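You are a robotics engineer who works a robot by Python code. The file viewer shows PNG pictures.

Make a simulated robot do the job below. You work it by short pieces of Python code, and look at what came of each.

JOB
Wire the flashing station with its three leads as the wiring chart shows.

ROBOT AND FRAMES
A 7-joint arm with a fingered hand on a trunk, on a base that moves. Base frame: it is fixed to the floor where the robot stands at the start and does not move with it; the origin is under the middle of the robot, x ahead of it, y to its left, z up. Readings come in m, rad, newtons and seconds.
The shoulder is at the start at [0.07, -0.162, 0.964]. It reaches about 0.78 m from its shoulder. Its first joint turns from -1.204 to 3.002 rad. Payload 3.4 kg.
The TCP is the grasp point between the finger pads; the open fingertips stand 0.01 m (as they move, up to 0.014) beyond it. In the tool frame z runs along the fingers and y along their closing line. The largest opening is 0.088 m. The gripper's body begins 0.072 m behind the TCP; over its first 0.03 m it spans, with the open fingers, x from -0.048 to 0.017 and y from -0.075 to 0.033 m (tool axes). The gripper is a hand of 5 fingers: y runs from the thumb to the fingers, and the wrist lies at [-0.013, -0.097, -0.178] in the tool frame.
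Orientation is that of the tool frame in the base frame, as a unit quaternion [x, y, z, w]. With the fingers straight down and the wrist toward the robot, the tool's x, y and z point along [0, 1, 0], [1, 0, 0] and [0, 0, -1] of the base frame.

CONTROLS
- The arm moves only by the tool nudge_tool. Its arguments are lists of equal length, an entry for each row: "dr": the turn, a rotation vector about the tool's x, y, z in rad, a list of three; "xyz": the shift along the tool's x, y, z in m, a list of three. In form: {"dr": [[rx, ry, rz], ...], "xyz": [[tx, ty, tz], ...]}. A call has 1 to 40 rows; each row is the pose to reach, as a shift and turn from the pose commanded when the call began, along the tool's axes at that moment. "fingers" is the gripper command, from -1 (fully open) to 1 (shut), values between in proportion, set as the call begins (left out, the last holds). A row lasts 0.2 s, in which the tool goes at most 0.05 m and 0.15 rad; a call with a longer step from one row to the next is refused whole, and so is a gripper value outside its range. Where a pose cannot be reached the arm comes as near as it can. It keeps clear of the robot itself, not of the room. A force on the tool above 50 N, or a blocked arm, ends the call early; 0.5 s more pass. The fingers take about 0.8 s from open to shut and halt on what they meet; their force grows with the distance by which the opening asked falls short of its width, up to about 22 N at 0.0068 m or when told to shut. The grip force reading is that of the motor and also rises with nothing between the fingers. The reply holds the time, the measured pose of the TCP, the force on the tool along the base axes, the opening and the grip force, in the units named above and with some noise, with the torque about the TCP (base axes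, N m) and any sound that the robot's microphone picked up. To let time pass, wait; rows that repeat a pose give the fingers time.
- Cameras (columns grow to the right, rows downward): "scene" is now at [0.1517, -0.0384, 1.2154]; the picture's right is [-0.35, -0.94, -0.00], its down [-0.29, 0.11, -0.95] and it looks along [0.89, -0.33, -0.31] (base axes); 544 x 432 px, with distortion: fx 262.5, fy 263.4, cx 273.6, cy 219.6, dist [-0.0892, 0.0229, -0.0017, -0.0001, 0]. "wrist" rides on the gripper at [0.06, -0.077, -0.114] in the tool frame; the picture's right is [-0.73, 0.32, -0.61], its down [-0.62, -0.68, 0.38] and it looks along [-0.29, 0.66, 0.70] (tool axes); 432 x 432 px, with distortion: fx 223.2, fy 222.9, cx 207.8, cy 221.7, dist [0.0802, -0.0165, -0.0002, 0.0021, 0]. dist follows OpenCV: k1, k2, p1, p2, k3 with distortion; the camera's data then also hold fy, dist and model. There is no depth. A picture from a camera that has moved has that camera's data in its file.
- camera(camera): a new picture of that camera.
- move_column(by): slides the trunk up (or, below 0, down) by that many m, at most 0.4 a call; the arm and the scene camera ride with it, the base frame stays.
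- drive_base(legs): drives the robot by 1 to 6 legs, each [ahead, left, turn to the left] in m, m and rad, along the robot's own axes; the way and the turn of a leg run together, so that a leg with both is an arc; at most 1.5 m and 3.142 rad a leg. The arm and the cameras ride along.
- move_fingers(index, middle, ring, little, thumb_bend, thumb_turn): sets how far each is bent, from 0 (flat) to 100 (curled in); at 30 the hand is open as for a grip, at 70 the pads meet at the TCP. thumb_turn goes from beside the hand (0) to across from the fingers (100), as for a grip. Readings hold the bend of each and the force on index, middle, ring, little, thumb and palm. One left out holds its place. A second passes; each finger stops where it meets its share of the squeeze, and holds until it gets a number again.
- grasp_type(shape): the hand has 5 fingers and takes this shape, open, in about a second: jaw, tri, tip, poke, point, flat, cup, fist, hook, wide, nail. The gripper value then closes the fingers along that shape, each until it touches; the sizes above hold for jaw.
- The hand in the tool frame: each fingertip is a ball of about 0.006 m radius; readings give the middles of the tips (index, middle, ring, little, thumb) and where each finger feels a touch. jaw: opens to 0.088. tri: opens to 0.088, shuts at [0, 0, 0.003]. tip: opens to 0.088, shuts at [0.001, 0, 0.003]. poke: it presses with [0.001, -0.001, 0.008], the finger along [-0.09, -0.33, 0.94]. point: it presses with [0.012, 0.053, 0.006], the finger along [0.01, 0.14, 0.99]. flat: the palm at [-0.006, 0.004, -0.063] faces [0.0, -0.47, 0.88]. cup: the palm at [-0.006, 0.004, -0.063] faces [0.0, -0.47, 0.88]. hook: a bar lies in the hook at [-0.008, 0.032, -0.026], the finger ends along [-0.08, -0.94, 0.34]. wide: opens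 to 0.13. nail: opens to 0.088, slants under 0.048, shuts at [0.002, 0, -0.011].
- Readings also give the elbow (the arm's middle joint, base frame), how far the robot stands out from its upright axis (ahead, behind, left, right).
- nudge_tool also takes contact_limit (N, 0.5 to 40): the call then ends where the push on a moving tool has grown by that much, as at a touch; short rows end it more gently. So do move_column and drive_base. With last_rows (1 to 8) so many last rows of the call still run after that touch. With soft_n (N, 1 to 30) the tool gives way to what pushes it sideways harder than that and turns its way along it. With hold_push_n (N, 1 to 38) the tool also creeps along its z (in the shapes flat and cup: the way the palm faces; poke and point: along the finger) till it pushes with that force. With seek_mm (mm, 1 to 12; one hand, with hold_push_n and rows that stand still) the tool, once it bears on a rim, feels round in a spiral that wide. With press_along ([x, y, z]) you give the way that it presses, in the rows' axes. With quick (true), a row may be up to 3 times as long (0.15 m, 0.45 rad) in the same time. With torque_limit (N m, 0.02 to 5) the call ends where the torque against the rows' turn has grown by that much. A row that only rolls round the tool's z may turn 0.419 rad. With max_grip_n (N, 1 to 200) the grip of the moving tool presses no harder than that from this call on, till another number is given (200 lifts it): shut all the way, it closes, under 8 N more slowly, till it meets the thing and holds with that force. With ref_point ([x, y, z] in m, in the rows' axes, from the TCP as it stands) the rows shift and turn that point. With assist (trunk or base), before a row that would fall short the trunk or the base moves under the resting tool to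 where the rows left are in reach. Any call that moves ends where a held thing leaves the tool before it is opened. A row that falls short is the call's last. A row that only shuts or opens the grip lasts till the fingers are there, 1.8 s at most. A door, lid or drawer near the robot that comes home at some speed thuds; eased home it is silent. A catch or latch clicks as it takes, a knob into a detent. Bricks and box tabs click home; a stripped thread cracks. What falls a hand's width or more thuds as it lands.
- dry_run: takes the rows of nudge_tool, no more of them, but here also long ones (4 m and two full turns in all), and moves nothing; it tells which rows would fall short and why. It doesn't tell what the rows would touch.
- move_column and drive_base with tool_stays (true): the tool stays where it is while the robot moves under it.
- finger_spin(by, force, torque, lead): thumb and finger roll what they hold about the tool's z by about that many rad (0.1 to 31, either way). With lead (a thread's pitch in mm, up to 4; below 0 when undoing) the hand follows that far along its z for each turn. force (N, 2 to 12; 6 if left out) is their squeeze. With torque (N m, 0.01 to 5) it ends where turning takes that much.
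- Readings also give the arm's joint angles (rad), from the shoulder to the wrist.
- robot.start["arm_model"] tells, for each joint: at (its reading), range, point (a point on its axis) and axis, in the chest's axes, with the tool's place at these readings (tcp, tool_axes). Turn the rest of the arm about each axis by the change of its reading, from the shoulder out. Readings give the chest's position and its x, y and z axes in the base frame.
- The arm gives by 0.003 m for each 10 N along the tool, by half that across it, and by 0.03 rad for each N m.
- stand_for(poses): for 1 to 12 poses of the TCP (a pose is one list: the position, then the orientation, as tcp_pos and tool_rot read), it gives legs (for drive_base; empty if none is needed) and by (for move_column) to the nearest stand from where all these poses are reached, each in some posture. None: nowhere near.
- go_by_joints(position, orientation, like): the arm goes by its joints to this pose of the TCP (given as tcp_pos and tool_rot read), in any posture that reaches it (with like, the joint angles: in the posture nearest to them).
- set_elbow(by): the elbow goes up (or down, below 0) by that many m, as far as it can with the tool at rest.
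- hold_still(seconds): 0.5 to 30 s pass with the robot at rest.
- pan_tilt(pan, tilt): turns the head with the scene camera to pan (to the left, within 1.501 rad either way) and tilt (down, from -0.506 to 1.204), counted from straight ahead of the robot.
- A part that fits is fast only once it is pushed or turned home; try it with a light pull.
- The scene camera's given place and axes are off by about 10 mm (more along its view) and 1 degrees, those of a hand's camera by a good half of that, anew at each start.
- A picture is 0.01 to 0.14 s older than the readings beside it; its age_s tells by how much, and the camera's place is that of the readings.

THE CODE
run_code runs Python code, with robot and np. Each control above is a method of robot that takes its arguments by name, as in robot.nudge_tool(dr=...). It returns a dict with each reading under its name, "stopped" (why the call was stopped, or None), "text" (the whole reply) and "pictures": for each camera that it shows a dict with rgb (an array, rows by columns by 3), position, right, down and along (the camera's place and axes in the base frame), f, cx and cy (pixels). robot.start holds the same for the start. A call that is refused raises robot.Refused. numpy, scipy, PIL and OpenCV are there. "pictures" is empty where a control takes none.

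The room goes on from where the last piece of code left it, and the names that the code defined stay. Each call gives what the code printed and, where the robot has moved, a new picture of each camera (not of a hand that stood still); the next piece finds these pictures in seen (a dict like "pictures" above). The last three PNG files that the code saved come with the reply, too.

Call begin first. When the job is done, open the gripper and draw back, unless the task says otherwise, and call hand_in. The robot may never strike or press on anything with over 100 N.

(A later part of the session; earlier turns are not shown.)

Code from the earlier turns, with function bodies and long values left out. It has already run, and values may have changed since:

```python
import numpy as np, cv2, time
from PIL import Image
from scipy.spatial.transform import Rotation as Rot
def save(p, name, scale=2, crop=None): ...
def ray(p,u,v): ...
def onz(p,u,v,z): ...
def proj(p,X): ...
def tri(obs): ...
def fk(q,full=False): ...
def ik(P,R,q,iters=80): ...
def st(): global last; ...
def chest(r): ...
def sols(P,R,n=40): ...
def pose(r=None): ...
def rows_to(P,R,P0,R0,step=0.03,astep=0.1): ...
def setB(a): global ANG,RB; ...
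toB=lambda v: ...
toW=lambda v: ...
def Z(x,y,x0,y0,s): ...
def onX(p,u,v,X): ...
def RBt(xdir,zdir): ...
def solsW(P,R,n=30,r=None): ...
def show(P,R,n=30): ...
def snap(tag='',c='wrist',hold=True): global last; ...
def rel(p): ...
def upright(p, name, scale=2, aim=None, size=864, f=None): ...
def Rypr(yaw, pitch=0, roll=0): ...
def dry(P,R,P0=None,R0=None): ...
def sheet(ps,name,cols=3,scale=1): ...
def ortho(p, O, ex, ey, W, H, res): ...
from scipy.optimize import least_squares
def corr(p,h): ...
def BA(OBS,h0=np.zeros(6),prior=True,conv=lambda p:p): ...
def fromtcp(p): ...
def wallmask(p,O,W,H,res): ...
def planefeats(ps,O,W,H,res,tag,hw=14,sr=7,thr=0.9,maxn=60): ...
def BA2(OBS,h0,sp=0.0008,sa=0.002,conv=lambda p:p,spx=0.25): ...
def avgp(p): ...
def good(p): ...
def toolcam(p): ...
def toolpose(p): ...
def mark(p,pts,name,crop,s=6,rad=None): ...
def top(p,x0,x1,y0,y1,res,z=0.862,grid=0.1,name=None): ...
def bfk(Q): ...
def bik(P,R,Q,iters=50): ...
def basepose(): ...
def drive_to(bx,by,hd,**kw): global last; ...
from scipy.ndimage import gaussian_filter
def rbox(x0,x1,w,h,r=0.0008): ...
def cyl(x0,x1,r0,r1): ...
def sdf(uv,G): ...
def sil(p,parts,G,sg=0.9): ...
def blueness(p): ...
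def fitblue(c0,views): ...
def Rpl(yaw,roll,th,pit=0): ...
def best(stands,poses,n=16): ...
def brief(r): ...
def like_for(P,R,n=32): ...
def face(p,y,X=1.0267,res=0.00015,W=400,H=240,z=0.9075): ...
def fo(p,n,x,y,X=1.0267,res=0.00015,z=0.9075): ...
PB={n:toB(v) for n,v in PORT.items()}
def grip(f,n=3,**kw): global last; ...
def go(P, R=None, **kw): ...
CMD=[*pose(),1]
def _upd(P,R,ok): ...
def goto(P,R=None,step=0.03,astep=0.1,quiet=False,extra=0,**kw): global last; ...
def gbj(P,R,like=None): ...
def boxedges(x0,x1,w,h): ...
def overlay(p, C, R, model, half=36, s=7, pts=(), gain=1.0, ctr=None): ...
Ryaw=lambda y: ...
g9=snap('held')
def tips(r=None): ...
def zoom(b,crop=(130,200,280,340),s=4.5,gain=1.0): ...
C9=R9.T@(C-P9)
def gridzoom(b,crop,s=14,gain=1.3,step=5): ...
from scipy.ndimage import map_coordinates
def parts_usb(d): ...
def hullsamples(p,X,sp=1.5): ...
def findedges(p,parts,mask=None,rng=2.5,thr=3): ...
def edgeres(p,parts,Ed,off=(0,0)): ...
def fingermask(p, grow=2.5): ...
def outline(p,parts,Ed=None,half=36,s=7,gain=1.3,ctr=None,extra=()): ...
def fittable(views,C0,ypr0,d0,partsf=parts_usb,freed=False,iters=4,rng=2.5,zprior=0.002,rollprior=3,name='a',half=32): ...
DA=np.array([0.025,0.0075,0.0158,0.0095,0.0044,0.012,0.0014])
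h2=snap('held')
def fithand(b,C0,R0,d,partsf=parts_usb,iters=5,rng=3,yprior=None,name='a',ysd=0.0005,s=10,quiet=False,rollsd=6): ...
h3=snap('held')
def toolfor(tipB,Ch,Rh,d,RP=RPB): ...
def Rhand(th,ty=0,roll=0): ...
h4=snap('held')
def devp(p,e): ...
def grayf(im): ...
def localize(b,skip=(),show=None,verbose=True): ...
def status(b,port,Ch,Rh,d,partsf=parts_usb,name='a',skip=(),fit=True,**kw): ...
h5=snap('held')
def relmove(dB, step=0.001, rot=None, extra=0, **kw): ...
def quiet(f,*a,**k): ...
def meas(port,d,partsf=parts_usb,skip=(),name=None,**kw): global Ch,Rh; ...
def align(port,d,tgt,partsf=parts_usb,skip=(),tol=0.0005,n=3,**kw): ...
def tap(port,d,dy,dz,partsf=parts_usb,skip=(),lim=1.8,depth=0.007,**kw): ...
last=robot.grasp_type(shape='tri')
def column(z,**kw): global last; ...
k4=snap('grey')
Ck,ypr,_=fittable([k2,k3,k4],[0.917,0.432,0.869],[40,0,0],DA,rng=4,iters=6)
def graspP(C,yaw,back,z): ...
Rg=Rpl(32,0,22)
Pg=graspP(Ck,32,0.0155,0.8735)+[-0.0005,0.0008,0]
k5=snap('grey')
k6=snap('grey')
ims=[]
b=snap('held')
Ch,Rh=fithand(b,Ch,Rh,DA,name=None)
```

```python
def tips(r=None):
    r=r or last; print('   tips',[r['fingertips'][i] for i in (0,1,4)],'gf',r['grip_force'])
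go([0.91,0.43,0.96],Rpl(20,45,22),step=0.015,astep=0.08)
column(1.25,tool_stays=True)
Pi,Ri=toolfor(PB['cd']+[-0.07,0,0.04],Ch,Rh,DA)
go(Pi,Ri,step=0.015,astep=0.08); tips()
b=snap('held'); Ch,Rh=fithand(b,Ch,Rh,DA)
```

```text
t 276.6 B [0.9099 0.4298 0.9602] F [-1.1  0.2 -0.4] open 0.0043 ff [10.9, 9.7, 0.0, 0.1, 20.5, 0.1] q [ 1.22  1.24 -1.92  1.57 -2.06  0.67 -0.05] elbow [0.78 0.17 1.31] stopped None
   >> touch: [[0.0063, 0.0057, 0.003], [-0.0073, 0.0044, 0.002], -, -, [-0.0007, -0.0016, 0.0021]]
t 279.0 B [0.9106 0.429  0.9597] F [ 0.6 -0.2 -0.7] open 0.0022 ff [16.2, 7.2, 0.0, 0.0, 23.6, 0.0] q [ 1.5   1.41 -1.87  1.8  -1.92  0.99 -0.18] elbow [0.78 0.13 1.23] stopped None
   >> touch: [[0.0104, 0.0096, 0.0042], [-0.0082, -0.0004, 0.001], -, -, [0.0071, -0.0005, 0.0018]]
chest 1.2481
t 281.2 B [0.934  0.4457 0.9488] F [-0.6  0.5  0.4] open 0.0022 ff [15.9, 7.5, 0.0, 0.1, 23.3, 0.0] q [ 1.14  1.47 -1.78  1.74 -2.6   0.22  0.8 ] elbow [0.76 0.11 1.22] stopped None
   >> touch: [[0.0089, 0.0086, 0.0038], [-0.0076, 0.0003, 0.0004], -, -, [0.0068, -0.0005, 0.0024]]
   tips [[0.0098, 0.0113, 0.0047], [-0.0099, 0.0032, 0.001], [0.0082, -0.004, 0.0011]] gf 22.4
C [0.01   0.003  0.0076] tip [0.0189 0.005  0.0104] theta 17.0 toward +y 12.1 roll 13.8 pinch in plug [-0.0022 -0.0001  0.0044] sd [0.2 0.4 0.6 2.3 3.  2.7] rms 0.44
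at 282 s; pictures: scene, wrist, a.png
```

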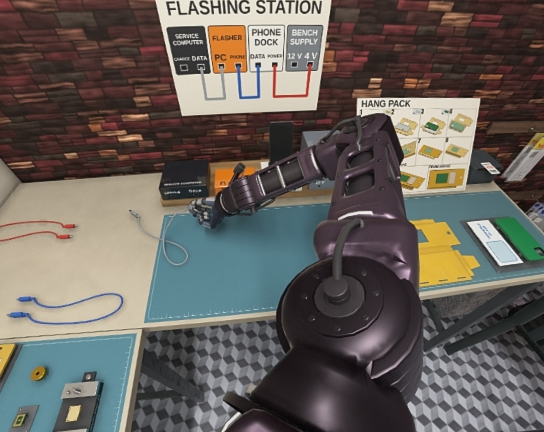

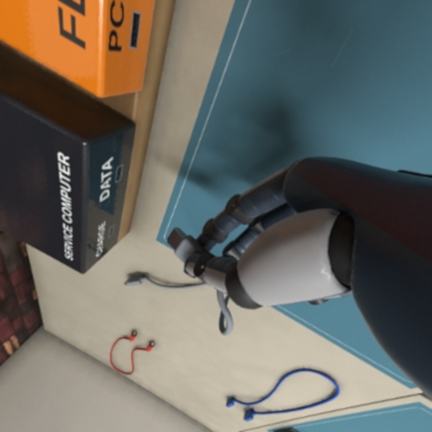

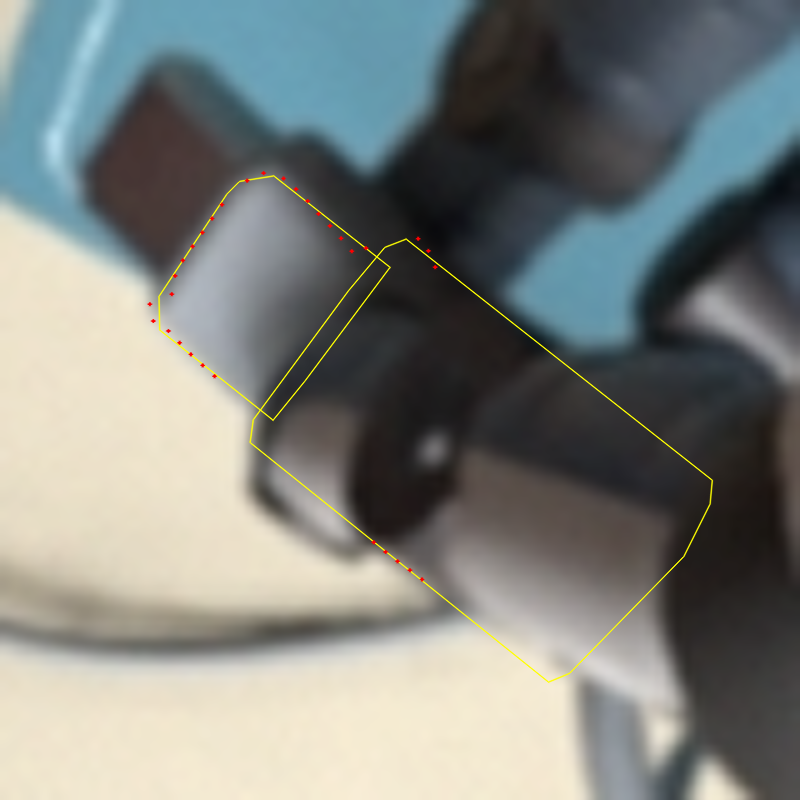

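```python
grip(0.92,4); tips(); b1_=snap('held')
robot.hold_still(seconds=1.5); b=snap('held'); brief(last); tips()
Ch,Rh=fithand(b,np.array([0.012,0.001,0.0105]),Rhand(21,3,8),DA,rng=4)
save(zoom(b1_,s=5),'b',1)
```

```text
t 283.1 B [0.9335 0.4459 0.9481] F [-0.1  0.2 -0.1] open 0.0053 ff [0.3, 0.6, 0.0, 0.0, 0.7, 0.1] q [ 1.14  1.46 -1.78  1.74 -2.6   0.22  0.8 ] elbow [0.76 0.11 1.22] stopped None
   >> touch: [-, [-0.0071, 0.005, 0.0043], -, -, [-0.0035, -0.0042, 0.0022]]
   tips [[0.0069, 0.0083, 0.0034], [-0.0072, 0.0098, 0.0037], [-0.004, -0.0085, 0.0014]] gf 0.0
t 285.8 B [0.9335 0.4459 0.9481] F [ 0.3 -0.1 -0.1] open 0.0051 ff [3.5, 4.5, 0.0, 0.0, 7.8, 0.0] q [ 1.14  1.46 -1.78  1.74 -2.6   0.22  0.8 ] elbow [0.76 0.11 1.22] stopped None
   >> touch: [[0.0065, 0.004, 0.0026], [-0.008, 0.0058, 0.0028], -, -, [-0.0017, -0.0032, 0.0025]]
   tips [[0.007, 0.0068, 0.0033], [-0.0085, 0.0091, 0.0025], [-0.0023, -0.0067, 0.0023]] gf 8.4
C [ 0.0162 -0.0021  0.0096] tip [ 0.0251 -0.0027  0.0128] theta 19.8 toward +y -4.0 roll 0.9 pinch in plug [-0.0154 -0.001   0.0017] sd [0.6 1.2 1.9 1.7 1.7 1. ] rms 0.61
at 286 s; pictures: scene, wrist, a.png, b.png
```

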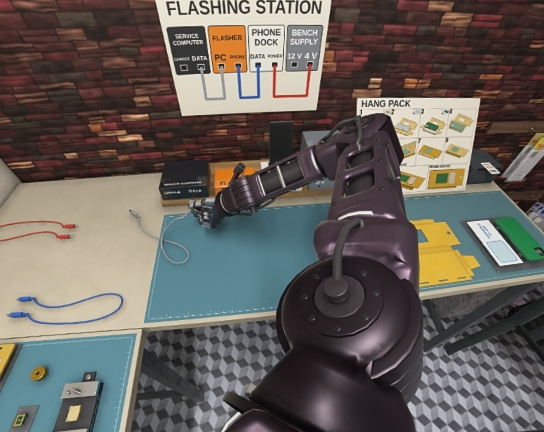

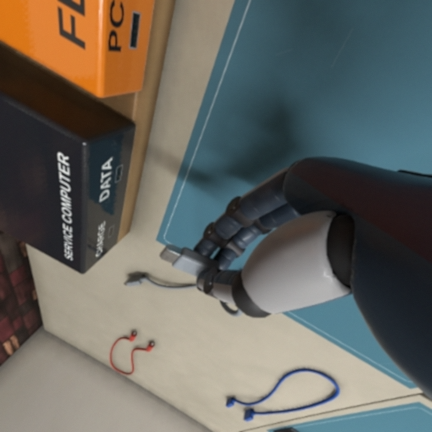

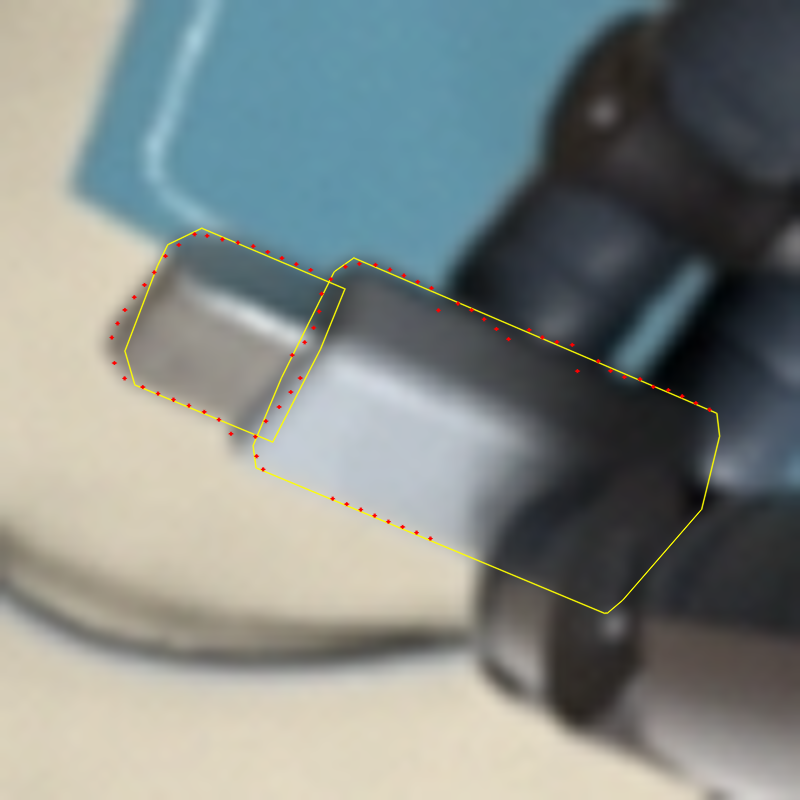

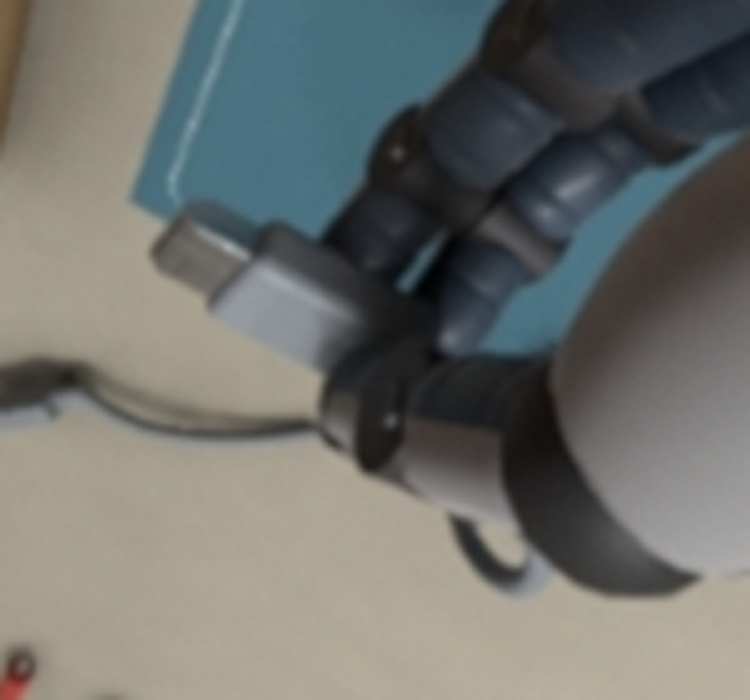

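```python
for th in (5,12,20):
    for ys in (0.0005,0.003):
        t=np.radians(th); C0=np.array([0.0175*np.cos(t)+0.0,-0.0015,0.005+0.0175*np.sin(t)])
        r_=fithand(b,C0,Rhand(th,-5,0),DA,rng=4,iters=8,ysd=ys,name='a' if (th,ys)==(12,0.0005) else None)
```

```text
C [ 0.0162 -0.002   0.0097] tip [ 0.0251 -0.0027  0.0128] theta 19.7 toward +y -4.0 roll 1.0 pinch in plug [-0.0154 -0.001   0.0018] sd [0.6 1.1 1.8 1.6 1.6 1.2] rms 0.61
C [ 0.0179 -0.0055  0.0041] tip [ 0.0269 -0.0061  0.0073] theta 19.4 toward +y -3.9 roll -2.3 pinch in plug [-0.0155 -0.0043 -0.0041] sd [0.8 1.6 2.5 1.8 1.5 1.1] rms 0.57
C [ 0.0161 -0.002   0.0097] tip [ 0.0251 -0.0027  0.0129] theta 19.7 toward +y -4.0 roll 1.1 pinch in plug [-0.0154 -0.0009  0.0019] sd [0.6 1.1 1.8 1.6 1.6 1.1] rms 0.61
C [ 0.0179 -0.0054  0.0042] tip [ 0.0268 -0.006   0.0074] theta 19.5 toward +y -3.9 roll -2.2 pinch in plug [-0.0155 -0.0042 -0.004 ] sd [0.8 1.6 2.5 1.9 1.5 1. ] rms 0.57
C [ 0.0161 -0.0019  0.0098] tip [ 0.025  -0.0026  0.013 ] theta 19.8 toward +y -3.9 roll 1.2 pinch in plug [-0.0154 -0.0009  0.002 ] sd [0.6 1.1 1.7 1.6 1.6 1.1] rms 0.61
C [ 0.0179 -0.0053  0.0043] tip [ 0.0268 -0.006   0.0075] theta 19.6 toward +y -3.9 roll -2.2 pinch in plug [-0.0155 -0.0042 -0.0039] sd [0.8 1.5 2.5 1.9 1.5 1. ] rms 0.57
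at 286 s; pictures: a.png
```

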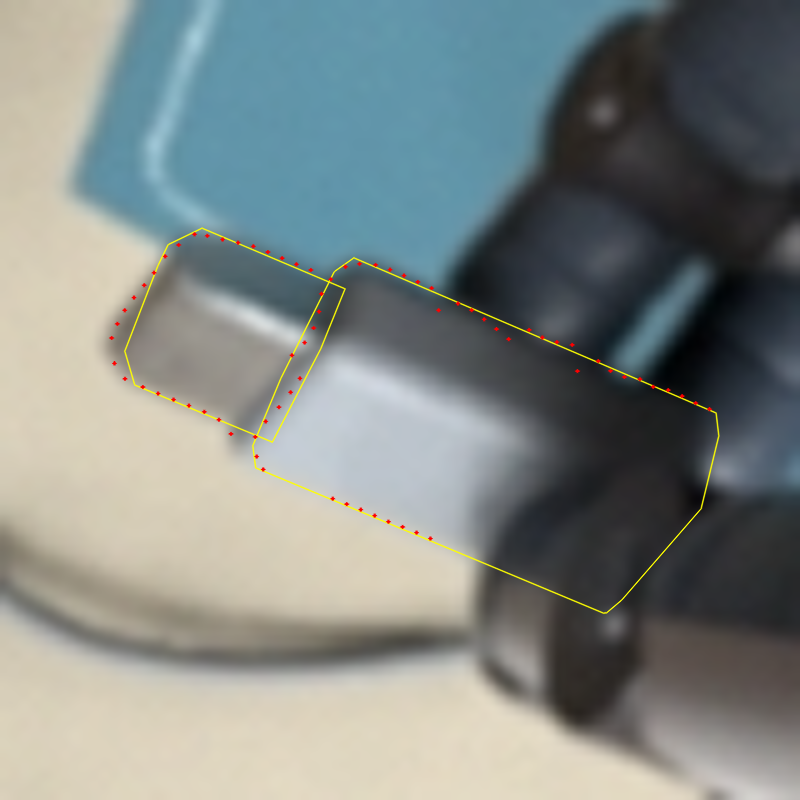

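```python
def parts_usb3(d):
    P=parts_usb(d); L,w,hh=d[:3]; e=0.0005
    P.append(np.array([[x,w/2-0.0002,z] for x in (-e,-L+e) for z in (hh/2-e,-hh/2+e)]))
    return P
def findedges(p,parts,mask=None,rng=2.5,thr=3):
    im=gaussian_filter(np.asarray(p['rgb']).astype(float),(0.5,0.5,0)); res=[]
    ts=np.arange(-rng-1,rng+1.01,0.25)
    for k,X in enumerate(parts):
        S=hullsamples(p,X)
        if k==0 and len(parts)>2: S=S[sdf(proj(p,parts[1]),S[:,5:7])>1.0]
        if k==1: S=S[sdf(proj(p,parts[0]),S[:,5:7])>1.5]
        if k==2: S=S[(sdf(proj(p,parts[0]),S[:,5:7])<-2.5)|(sdf(proj(p,parts[1]),S[:,5:7])<1.0)]
        if mask is not None and len(S): S=S[mask[np.clip(S[:,6].round().astype(int),0,431),np.clip(S[:,5].round().astype(int),0,431)]==0]
        for i,j,t,nx,ny,u,v in S:
            pr=np.mean([np.stack([map_coordinates(im[...,c],[v+ts*ny+o*nx,u+ts*nx-o*ny],order=1) for c in range(3)],1) for o in (-1,0,1)],0)
            g_=np.linalg.norm(pr[6:]-pr[:-6],axis=1)/1.5; tt=ts[3:-3]
            m=(g_*np.exp(-tt**2/(2*(1.2*rng)**2))).argmax()
            if m==0 or m==len(tt)-1 or g_[m]<thr: continue
            w_=np.clip(g_-0.7*g_[m],0,None)*(np.abs(tt-tt[m])<1.3); t0=(w_*tt).sum()/w_.sum()
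            res.append((k,i,j,t,nx,ny,u+t0*nx,v+t0*ny,min(1,g_[m]/12)*(0.7 if k==2 else 1)))
    return np.array(res)
def rob(r): return np.sign(r)*np.sqrt(np.log1p(r*r))
def fithand(b,C0,R0,d,partsf=parts_usb3,iters=6,rng=3,name='a',ysd=0.0005,s=10,quiet=False,rollsd=6):
    tc=toolcam(b); m=fingermask(b); r=b['r']; ft=np.array(r['fingertips'])
    if r['shape']=='tri': mid=(ft[0]+ft[1])/4+ft[4]/2
    else: mid=(ft[0]+ft[4])/2
    T=r.get('touch')
    if T and T[4] is not None and T[0] is not None:
        f_=[np.array(t) for t in T[:2] if t is not None]; mid=0.5*mid+0.25*(np.mean(f_,0)+T[4])
    x=np.r_[C0,0,0,0.]
    def mkR(x): return R0@Rot.from_rotvec(x[3:6]*50).as_matrix()
    def mk(x): R=mkR(x); return [x[:3]+P@R.T for P in partsf(d)]
    for it in range(iters):
        Ed=findedges(tc,mk(x),m,rng if it<3 else 1.75,thr=4)
        def res(x):
            loc=mkR(x).T@(mid-x[:3]); e=edgeres(tc,mk(x),Ed)/0.6
            return np.r_[rob(e) if it>1 else e/1.5,loc[1]/ysd,loc[2]/0.004,np.degrees(x[3:6]*50)/[rollsd,12,12]]
        so=least_squares(res,x,x_scale=0.001); x=so.x
    R=mkR(x); Cv=np.linalg.inv(so.jac.T@so.jac); a=R[:,0]
    if not quiet: print('C',x[:3],'tip',x[:3]+a*d[3],'theta',round(np.degrees(np.arctan2(a[2],a[0])),1),'toward +y',round(np.degrees(np.arcsin(a[1])),1),'roll',round(np.degrees(np.arcsin(R[1,2])),1),'pinch in plug',R.T@(mid-x[:3]),'sd',np.round(np.sqrt(np.diag(Cv))*[1e3,1e3,1e3,2865,2865,2865],1),'rms',round(np.sqrt(np.mean(edgeres(tc,mk(x),Ed)**2)),2))
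    if name: Image.fromarray(outline(tc,mk(x),Ed,half=40,s=s)).save(name+'.png')
    return x[:3],R
Ch,Rh=fithand(b,Ch,Rhand(15,-4,0),DA)
for x in (h2,h3,h4,h5,g9): _=fithand(x,C9,Rhand(22,0,0),DA,name='b' if x is h4 else None)
```

```text
C [ 0.0167 -0.0021  0.0095] tip [ 0.0259 -0.0036  0.0112] theta 10.8 toward +y -8.9 roll 3.8 pinch in plug [-0.0193  0.0004  0.0033] sd [0.3 0.4 0.7 0.9 1.4 0.9] rms 0.45
C [ 0.0162 -0.0005  0.0116] tip [ 0.0251 -0.0006  0.0148] theta 19.9 toward +y -0.7 roll 1.2 pinch in plug [-0.0178  0.0003  0.0039] sd [0.3 0.4 0.7 1.1 1.5 1. ] rms 0.5
C [ 0.0164 -0.0009  0.0119] tip [ 0.0253 -0.001   0.0153] theta 21.0 toward +y -0.7 roll 12.1 pinch in plug [-0.0179  0.0001  0.003 ] sd [0.2 0.4 0.6 1.1 1.6 1.3] rms 0.65
C [ 0.0169 -0.0008  0.011 ] tip [ 0.026  -0.0011  0.0139] theta 17.6 toward +y -1.9 roll 2.0 pinch in plug [-0.0182  0.0004  0.0028] sd [0.2 0.4 0.7 0.9 1.4 0.9] rms 0.38
C [ 0.0166 -0.0018  0.0112] tip [ 0.0256 -0.003   0.014 ] theta 17.1 toward +y -6.9 roll -0.5 pinch in plug [-0.018   0.0004  0.0037] sd [0.2 0.4 0.7 0.8 1.4 0.8] rms 0.36
C [ 0.0167 -0.0047  0.0087] tip [ 0.0256 -0.0073  0.0107] theta 12.4 toward +y -15.9 roll 0.2 pinch in plug [-0.0177 -0.0002  0.0037] sd [0.3 0.5 0.9 0.9 1.7 1. ] rms 0.52
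at 286 s; pictures: a.png, b.png
```

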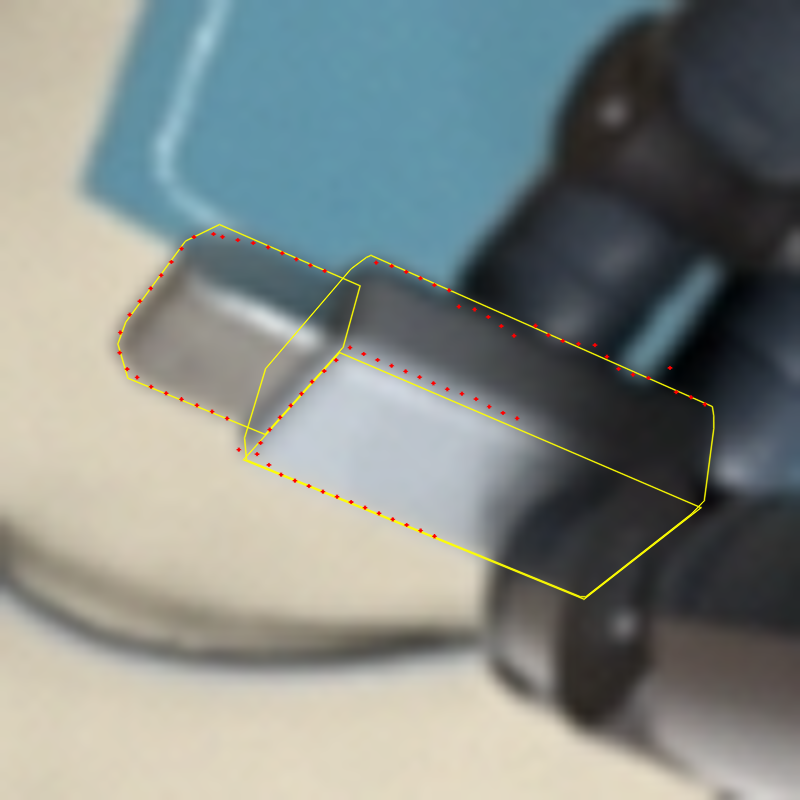

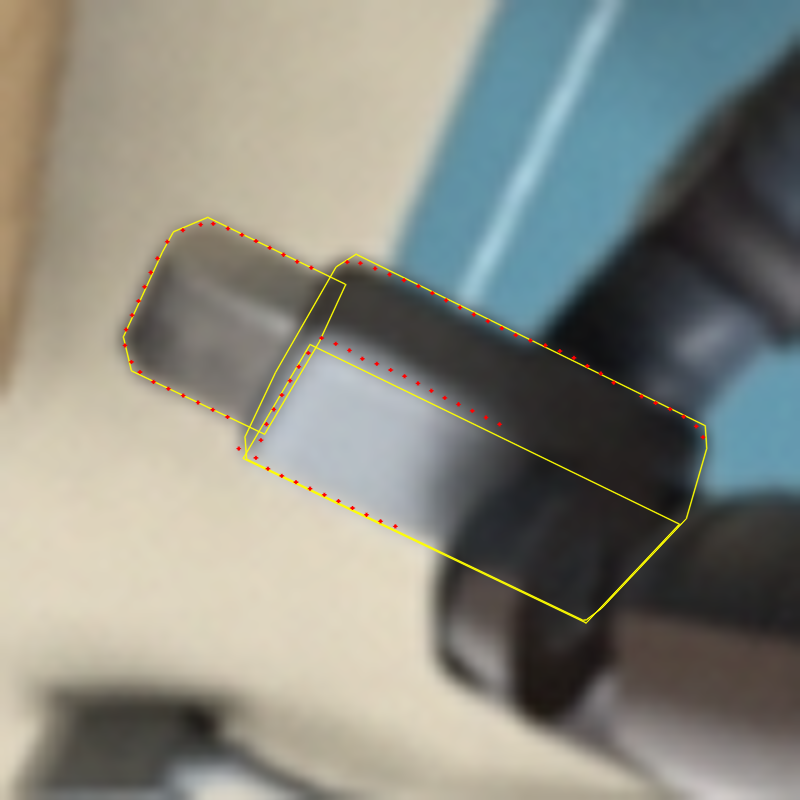

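```python
def parts_usb3(d):
    P=parts_usb(d); L,w,hh=d[:3]; e=0.0005
    P.append(np.array([[x,y,z] for x in (-e,-L+e) for y,z in ((w/2-0.0007,hh/2-0.0001),(w/2-0.0002,-hh/2+e))]))
    return P
status.__defaults__=(parts_usb3,'a',(),True); meas.__defaults__=(parts_usb3,(),None); align.__defaults__=(parts_usb3,(),0.0005,3); tap.__defaults__=(parts_usb3,(),1.8,0.007)
b=snap('held'); Ch,Rh=fithand(b,Ch,Rh,DA,name=None); tips()
Pi,Ri=toolfor(PB['cd']+[-0.03,0,0.008],Ch,Rh,DA); print(Pi,toB(Ri.T))
go(Pi,Ri,step=0.01,astep=0.05)
b=snap('held'); Ch,Rh=fithand(b,Ch,Rh,DA,name=None); tips()
Pi,Ri=toolfor(PB['cd']+[-0.008,0,0.0],Ch,Rh,DA)
go(Pi,Ri,step=0.002,astep=0.02,contact_limit=2.5)
b=snap('held'); P,R,Ch,Rh,off=status(b,'cd',Ch,Rh,DA,skip=('cd','cdL'))
```

```text
C [ 0.0172 -0.003   0.0084] tip [ 0.0264 -0.0045  0.01  ] theta 9.8 toward +y -9.5 roll 3.4 pinch in plug [-0.0198  0.0006  0.003 ] sd [0.3 0.4 0.7 0.8 1.4 0.9] rms 0.52
   tips [[0.0074, 0.007, 0.0023], [-0.0085, 0.0091, 0.0025], [-0.0032, -0.0086, 0.0014]] gf 5.9
[0.9685 0.4471 0.9153] [[ 0.972  -0.1789 -0.1522]
 [-0.165  -0.0592 -0.9845]
 [ 0.1671  0.9821 -0.0871]]
t 289.1 B [0.9682 0.4477 0.915 ] F [ 0.4 -0.3  0.1] open 0.0045 ff [2.6, 4.5, 0.0, 0.0, 6.6, 0.0] q [ 0.52  1.25 -0.95  1.16 -0.7   0.63 -1.2 ] elbow [0.76 0.13 1.15] stopped None
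   >> touch: [[0.0072, 0.0026, 0.0019], [-0.0057, 0.0053, 0.0034], -, -, [-0.002, -0.0029, 0.0021]]
C [ 0.0174 -0.003   0.0088] tip [ 0.0267 -0.0045  0.0104] theta 9.6 toward +y -9.3 roll 4.6 pinch in plug [-0.0199  0.0006  0.0029] sd [0.2 0.4 0.7 0.8 1.3 0.9] rms 0.4
   tips [[0.0071, 0.0076, 0.0018], [-0.0084, 0.0078, 0.0033], [-0.0032, -0.0084, 0.0022]] gf 4.8
t 292.6 B [0.9876 0.4461 0.9064] F [ 0.5 -0.9  0.8] open 0.0051 ff [0.7, 1.1, 0.0, 0.0, 1.6, 0.1] q [ 0.58  1.17 -0.95  0.99 -0.74  0.74 -1.24] elbow [0.76 0.15 1.14] stopped None
   >> touch: [[0.007, 0.0028, 0.0026], [-0.0057, 0.0042, 0.0052], -, -, [-0.0013, -0.0038, 0.0028]]
feat [] shift B [0. 0. 0.] left []
C [ 0.018  -0.0023  0.0092] tip [ 0.0273 -0.0034  0.0107] theta 9.0 toward +y -6.4 roll 2.3 pinch in plug [-0.0202 -0.0001  0.003 ] sd [0.2 0.4 0.7 0.7 1.3 0.9] rms 0.34
tip - port (mm) [-8.3 -2.  -2.7] yaw -0.7 pitch up -2.9 wide axis [-0.011 -0.999  0.038]
at 293 s; pictures: scene, wrist, a.png
```

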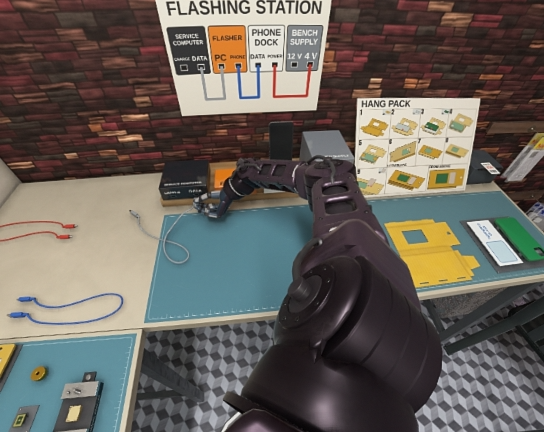

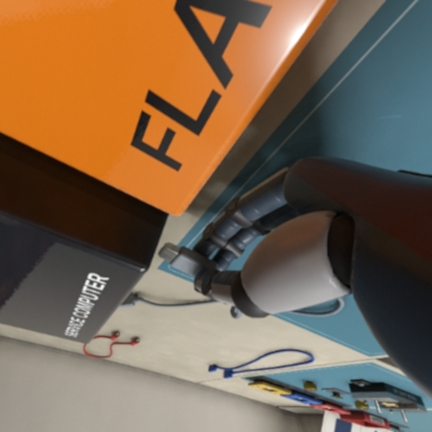

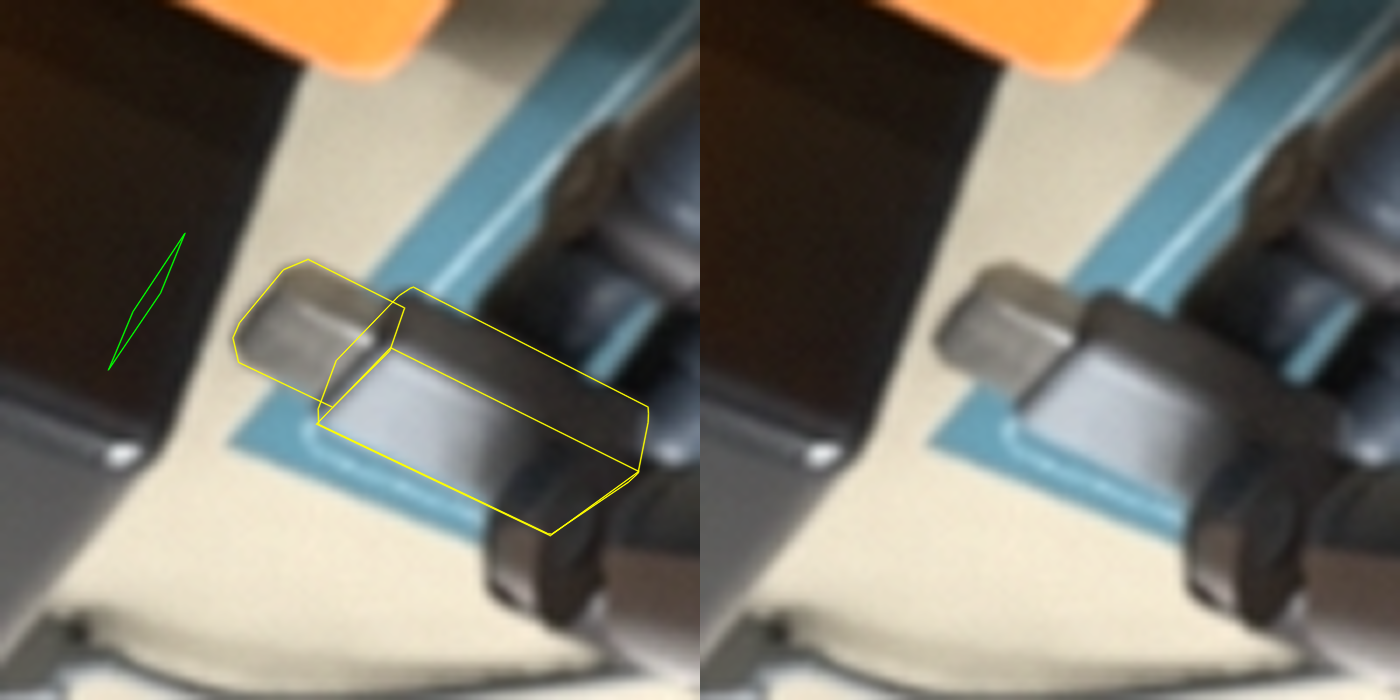

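```python
grip(1.0,6,max_grip_n=13); tips()
for i in range(3): off,b=meas('cd',DA,skip=('cd','cdL'),name='a'); tips()
```

```text
t 294.6 B [0.9876 0.446  0.9064] F [-0.2 -0.  -0. ] open 0.0035 ff [6.3, 6.4, 0.0, 0.0, 12.4, 0.1] q [ 0.58  1.17 -0.95  0.99 -0.74  0.74 -1.24] elbow [0.76 0.15 1.14] stopped None
   >> touch: [[0.0058, 0.004, 0.0027], [-0.0085, 0.0052, 0.0033], -, -, [-0.0027, -0.0027, 0.0024]]
   tips [[0.007, 0.0067, 0.0035], [-0.0079, 0.0079, 0.0029], [-0.0014, -0.0073, 0.0024]] gf 13.3
  off [-8.6 -2.7 -2.3] yaw -1.5 pitch -1.4 Ch [17.8 -2.4  8.6] tcp [-37.2  -7.9  -0.9] F [-0.3 -0.4 -0.1] ff 6.2,12.5
   tips [[0.007, 0.0067, 0.0035], [-0.0079, 0.0079, 0.0029], [-0.0014, -0.0073, 0.0024]] gf 13.6
  off [-8.6 -2.6 -2.3] yaw -1.6 pitch -1.4 Ch [17.8 -2.4  8.7] tcp [-37.2  -7.9  -0.9] F [-0.  -0.2  0.2] ff 6.4,12.3
   tips [[0.007, 0.0067, 0.0035], [-0.0079, 0.0079, 0.0029], [-0.0014, -0.0073, 0.0024]] gf 13.0
  off [-8.5 -2.8 -2.2] yaw -1.6 pitch -1.3 Ch [17.8 -2.5  8.5] tcp [-37.2  -7.9  -0.9] F [ 0.2 -0.2 -0.3] ff 6.4,12.5
   tips [[0.007, 0.0067, 0.0035], [-0.0079, 0.0079, 0.0029], [-0.0014, -0.0073, 0.0024]] gf 12.9
at 296 s; pictures: scene, wrist, a.png
```

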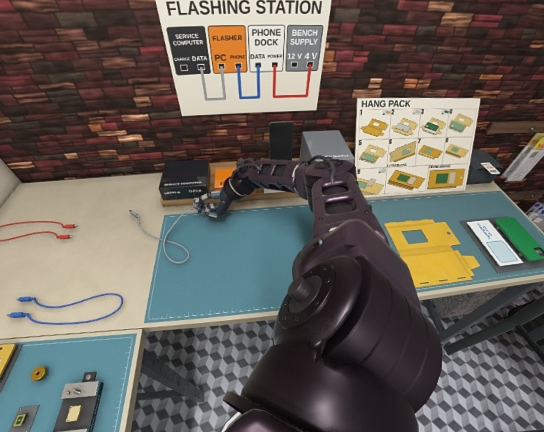

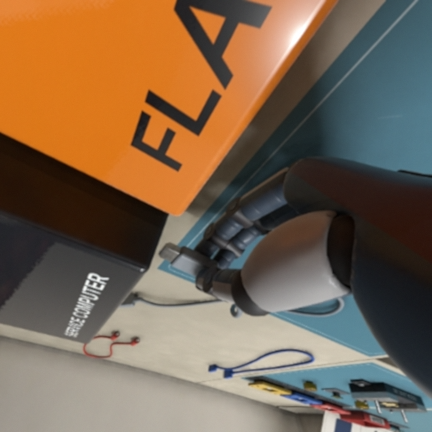

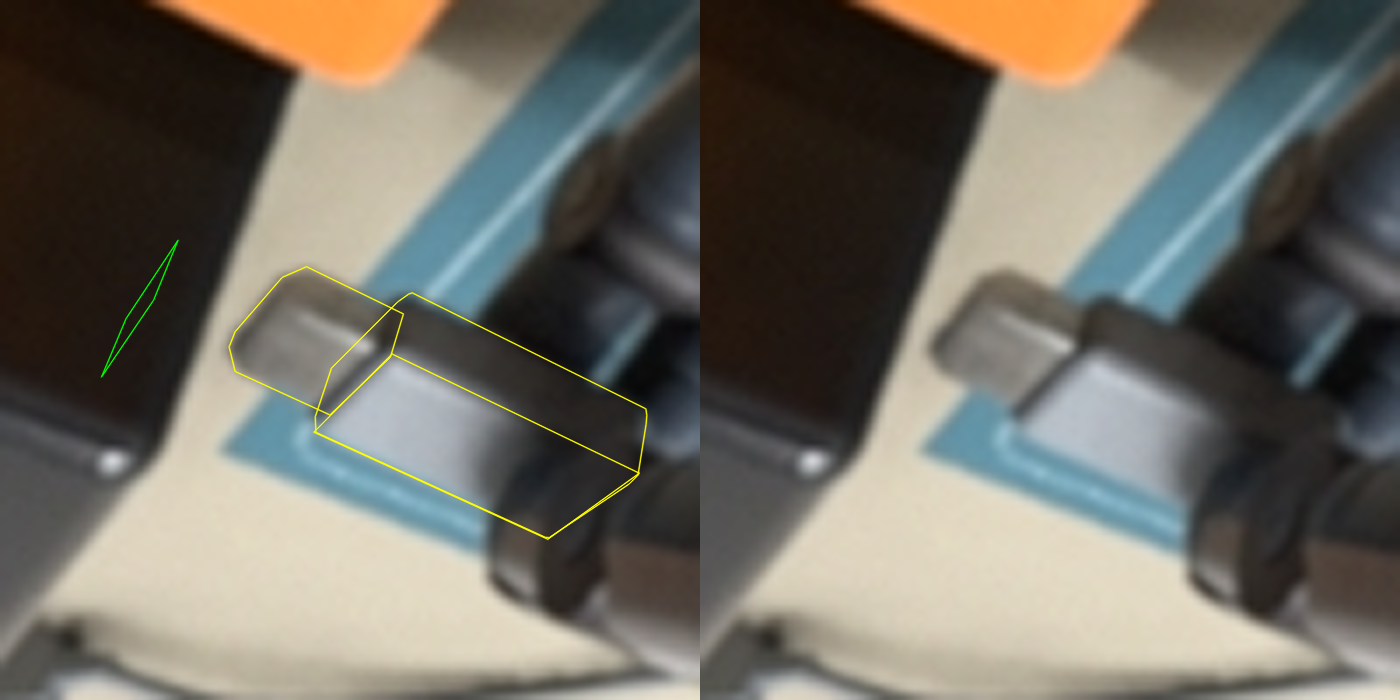

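```python
Pi,Ri=toolfor(PB['cd']+[-0.004,0,0.0],Ch,Rh,DA)
go(Pi,Ri,step=0.002,astep=0.02,extra=1)
off,b=meas('cd',DA,skip=('cd','cdL'),name='b'); print(toB(CMD[0])-Pi)
relmove([0.010,0,0],step=0.001,contact_limit=3)
def look(port,d,name='a',partsf=parts_usb3,skip=()):
    b=snap('ins'); P,R,_,_,off=quiet(status,b,port,Ch,Rh,d,partsf,name=name,skip=skip,fit=False)
    print('  unfitted off',np.round(off*1000,1),'tcp',np.round((toB(P)-PB[port])*1000,1),'F',np.round(toB(last['mean force']),1),last['finger forces']); return b
b=look('cd',DA,skip=('cd','cdL'))
```

```text
t 297.2 B [0.995  0.4454 0.9074] F [-0.6 -1.3 -0.3] open 0.0035 ff [6.3, 6.4, 0.0, 0.0, 12.4, 0.0] q [ 0.59  1.14 -0.92  0.91 -0.72  0.79 -1.32] elbow [0.76 0.16 1.14] stopped None
   >> touch: [[0.0064, 0.0032, 0.0026], [-0.008, 0.0053, 0.0046], -, -, [-0.0016, -0.0031, 0.0015]]
  off [-2.1 -2.9 -0.2] yaw 0.3 pitch -0.2 Ch [17.7 -2.6  8.3] tcp [-30.5  -8.6   0.2] F [-0.1  0.2  0.5] ff 6.3,12.4
[ 0.0002 -0.0002  0.    ]
t 299.7 B [0.9972 0.4466 0.9068] F [-1.4 -1.   0.1] open 0.0036 ff [6.2, 6.6, 0.1, 0.0, 12.3, 0.0] q [ 0.6   1.12 -0.92  0.88 -0.73  0.81 -1.33] elbow [0.76 0.17 1.13] stopped stopped in row 7: the force on the tool changed by as much as was asked; the commanded pose now lies on the row's line, as far along as the tool got
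   >> touch: [[0.006, 0.0036, 0.0028], [-0.0074, 0.0051, 0.0038], -, -, [-0.0022, -0.0026, 0.0018]]
   >> stopped in row 7: the force on the tool changed by as much as was asked; the commanded pose now lies on the row's line, as far along as the tool got
  unfitted off [ 0.4 -1.3 -1. ] tcp [-28.1  -6.9  -0.4] F [-1.7 -0.2  0.2] [6.2, 6.6, 0.0, 0.0, 12.3, 0.0]
at 300 s; pictures: scene, wrist, b.png, a.png
```

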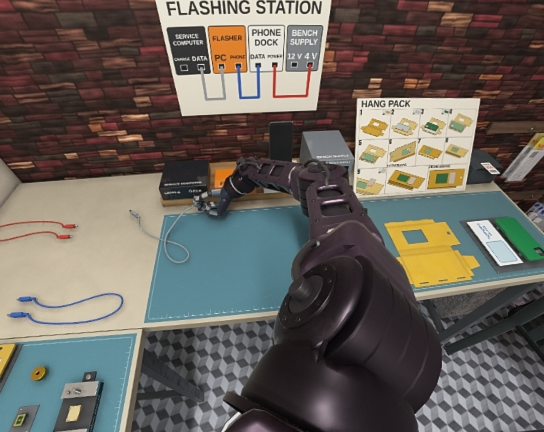

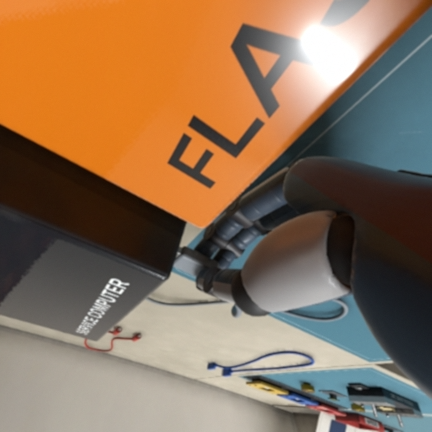

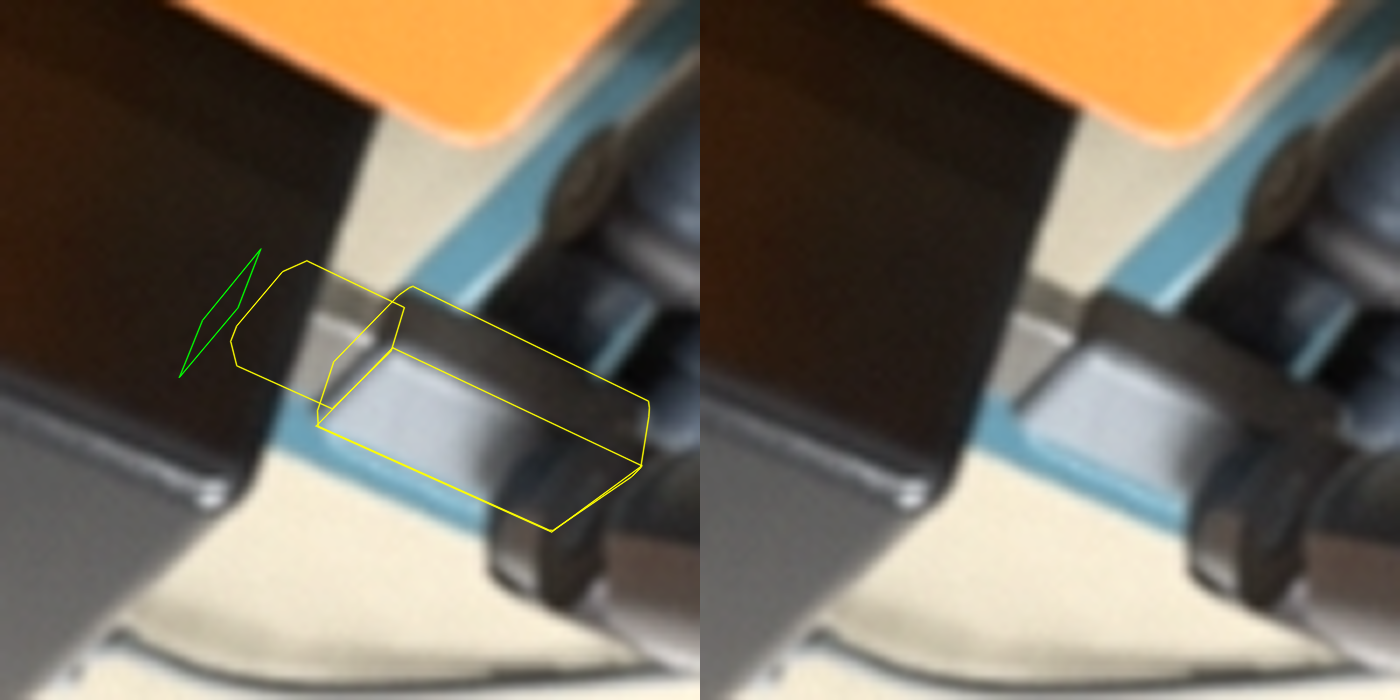

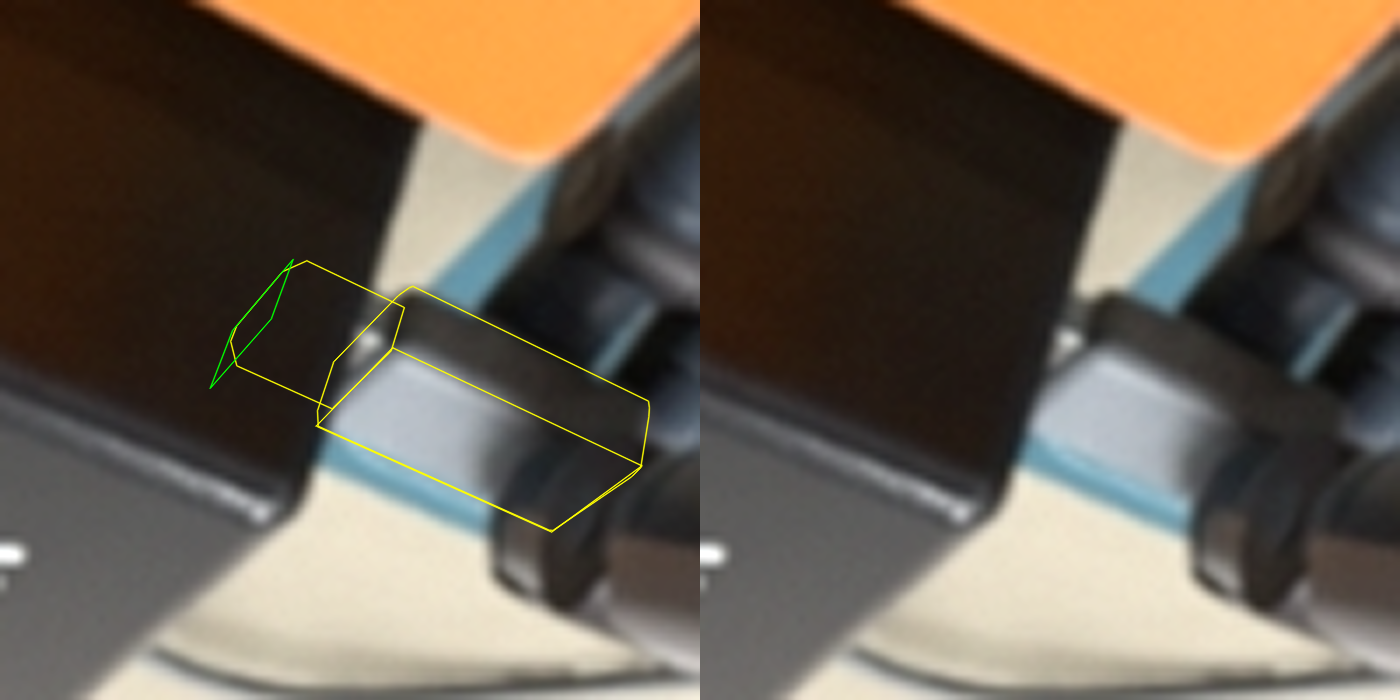

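```python
def seek(n=3,mm=3,rows=3):
    global last
    a=pose()[1].T@toW([1,0,0])
    last=robot.nudge_tool(dr=[[0,0,0]]*rows,xyz=[[0,0,0]]*rows,hold_push_n=float(n),seek_mm=float(mm),press_along=[float(x) for x in a])
    CMD[:]=[*pose(),1]; brief(last)
relmove([-0.002,0,0],step=0.002); relmove([0,0.0018,0.0005],step=0.002,extra=1)
seek(3,3)
b=look('cd',DA,skip=('cd','cdL')); tips()
```

```text
t 301.1 B [0.9966 0.4482 0.9078] F [-0.2  0.1  1.6] open 0.0036 ff [6.3, 6.3, 0.0, 0.0, 12.3, 0.1] q [ 0.59  1.13 -0.92  0.9  -0.73  0.79 -1.32] elbow [0.76 0.17 1.13] stopped None
   >> touch: [[0.0064, 0.0041, 0.0032], [-0.0082, 0.0048, 0.004], -, -, [-0.002, -0.003, 0.0019]]
t 301.6 B [0.9962 0.449  0.9072] F [ 0.1 -0.3 -0.3] open 0.0036 ff [6.3, 6.3, 0.0, 0.1, 12.5, 0.0] q [ 0.6   1.13 -0.92  0.9  -0.73  0.8  -1.32] elbow [0.76 0.17 1.13] stopped None
   >> touch: [[0.0072, 0.004, 0.0028], [-0.0078, 0.005, 0.0035], -, -, [-0.0022, -0.0025, 0.0014]]
t 319.3 B [0.9949 0.4503 0.9047] F [-1.1 -0.   0. ] open 0.0033 ff [6.3, 6.3, 0.0, 0.1, 12.0, 0.1] q [ 0.6   1.12 -0.91  0.88 -0.74  0.81 -1.33] elbow [0.76 0.17 1.13] stopped None
   >> touch: [[0.0057, 0.0035, 0.0029], [-0.0074, 0.0036, 0.0042], -, -, [-0.0005, -0.0027, 0.0029]]
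   >> the tool went since the first touch: [-0.0019, 0.0024, -0.0031]
  unfitted off [-2.   2.7 -2.7] tcp [-30.4  -3.3  -2.2] F [ 0.4 -0.  -0.1] [6.2, 6.3, 0.0, 0.0, 12.0, 0.0]
   tips [[0.0069, 0.0075, 0.0028], [-0.0082, 0.0075, 0.0036], [-0.0014, -0.0073, 0.0024]] gf 13.5
at 320 s; pictures: scene, wrist, a.png
```

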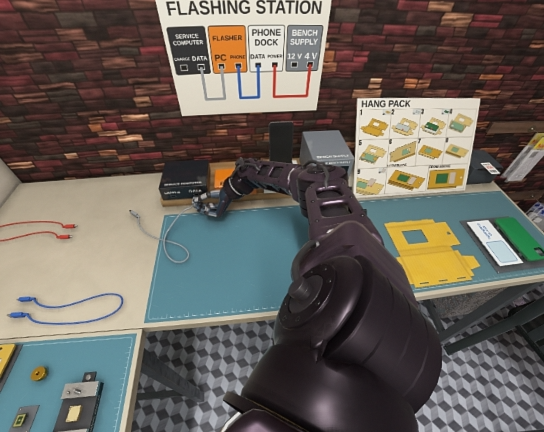

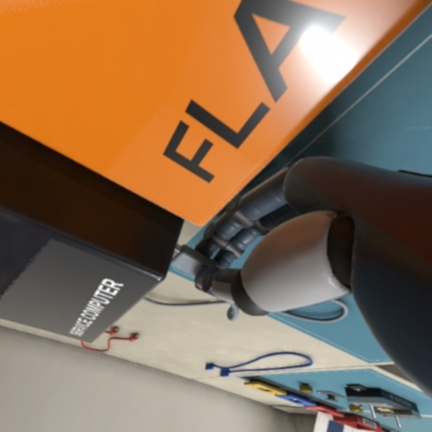

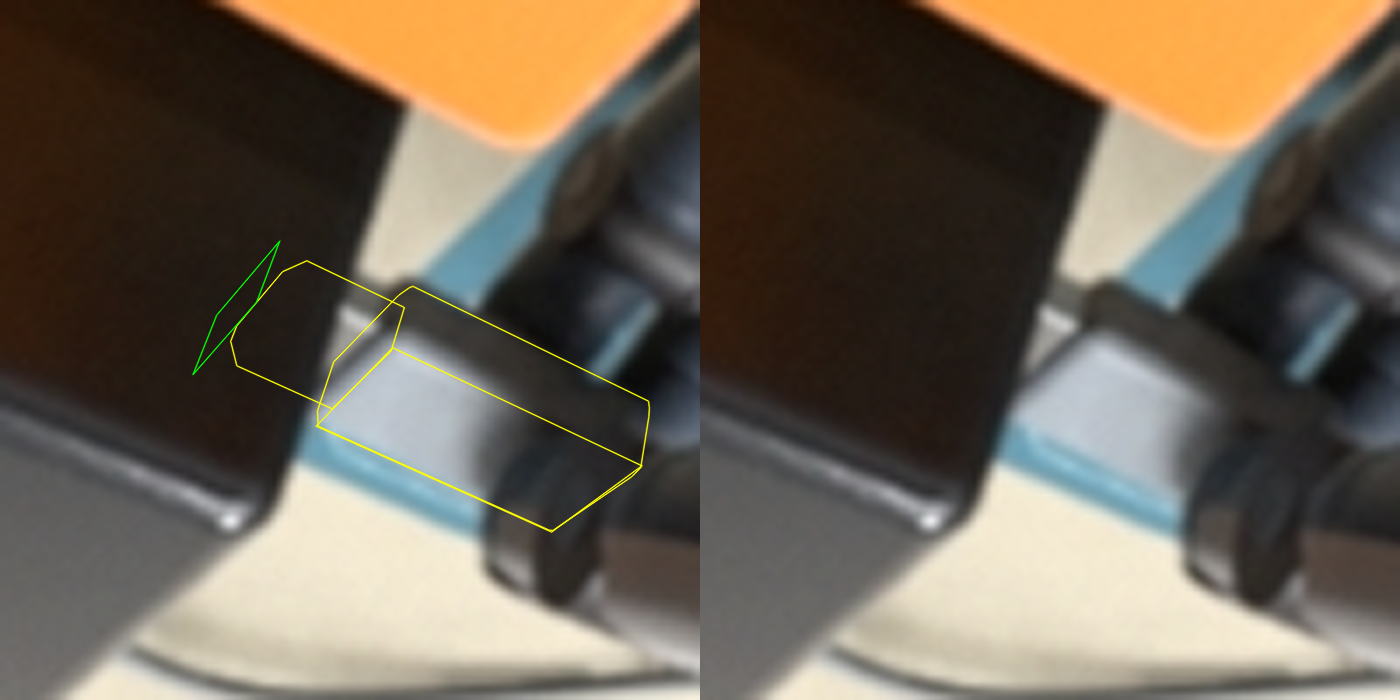

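```python
relmove([-0.035,0,0.002],step=0.005,extra=1)
b=snap('held'); P,R,Ch,Rh,off=status(b,'cd',Ch,Rh,DA); tips()
s7=snap('ins','scene',False)
```

```text
t 321.8 B [0.9591 0.4494 0.9065] F [ 0.3 -0.2  1.1] open 0.0033 ff [6.2, 6.2, 0.0, 0.1, 12.0, 0.1] q [ 0.47  1.23 -0.91  1.16 -0.7   0.63 -1.26] elbow [0.76 0.14 1.14] stopped None
   >> touch: [[0.0063, 0.0039, 0.0029], [-0.0075, 0.0038, 0.0035], -, -, [-0.001, -0.0031, 0.0023]]
feat [('cdL', [-0.0, 0.4], 0.88)] shift B [ 0.0839 -0.0773 -0.1316] left [-0. -0.]
C [ 0.0185 -0.0021  0.0082] tip [ 0.0279 -0.0031  0.0091] theta 5.4 toward +y -6.1 roll 7.4 pinch in plug [-0.0199  0.0001  0.0033] sd [0.2 0.4 0.7 0.8 1.4 1. ] rms 0.41
tip - port (mm) [-36.6  -0.3  -2.1] yaw -2.4 pitch up -1.8 wide axis [-0.045 -0.997 -0.065]
   tips [[0.0069, 0.0075, 0.0028], [-0.0082, 0.0075, 0.0036], [-0.0014, -0.0073, 0.0024]] gf 13.1
at 322 s; pictures: scene, wrist, a.png
```

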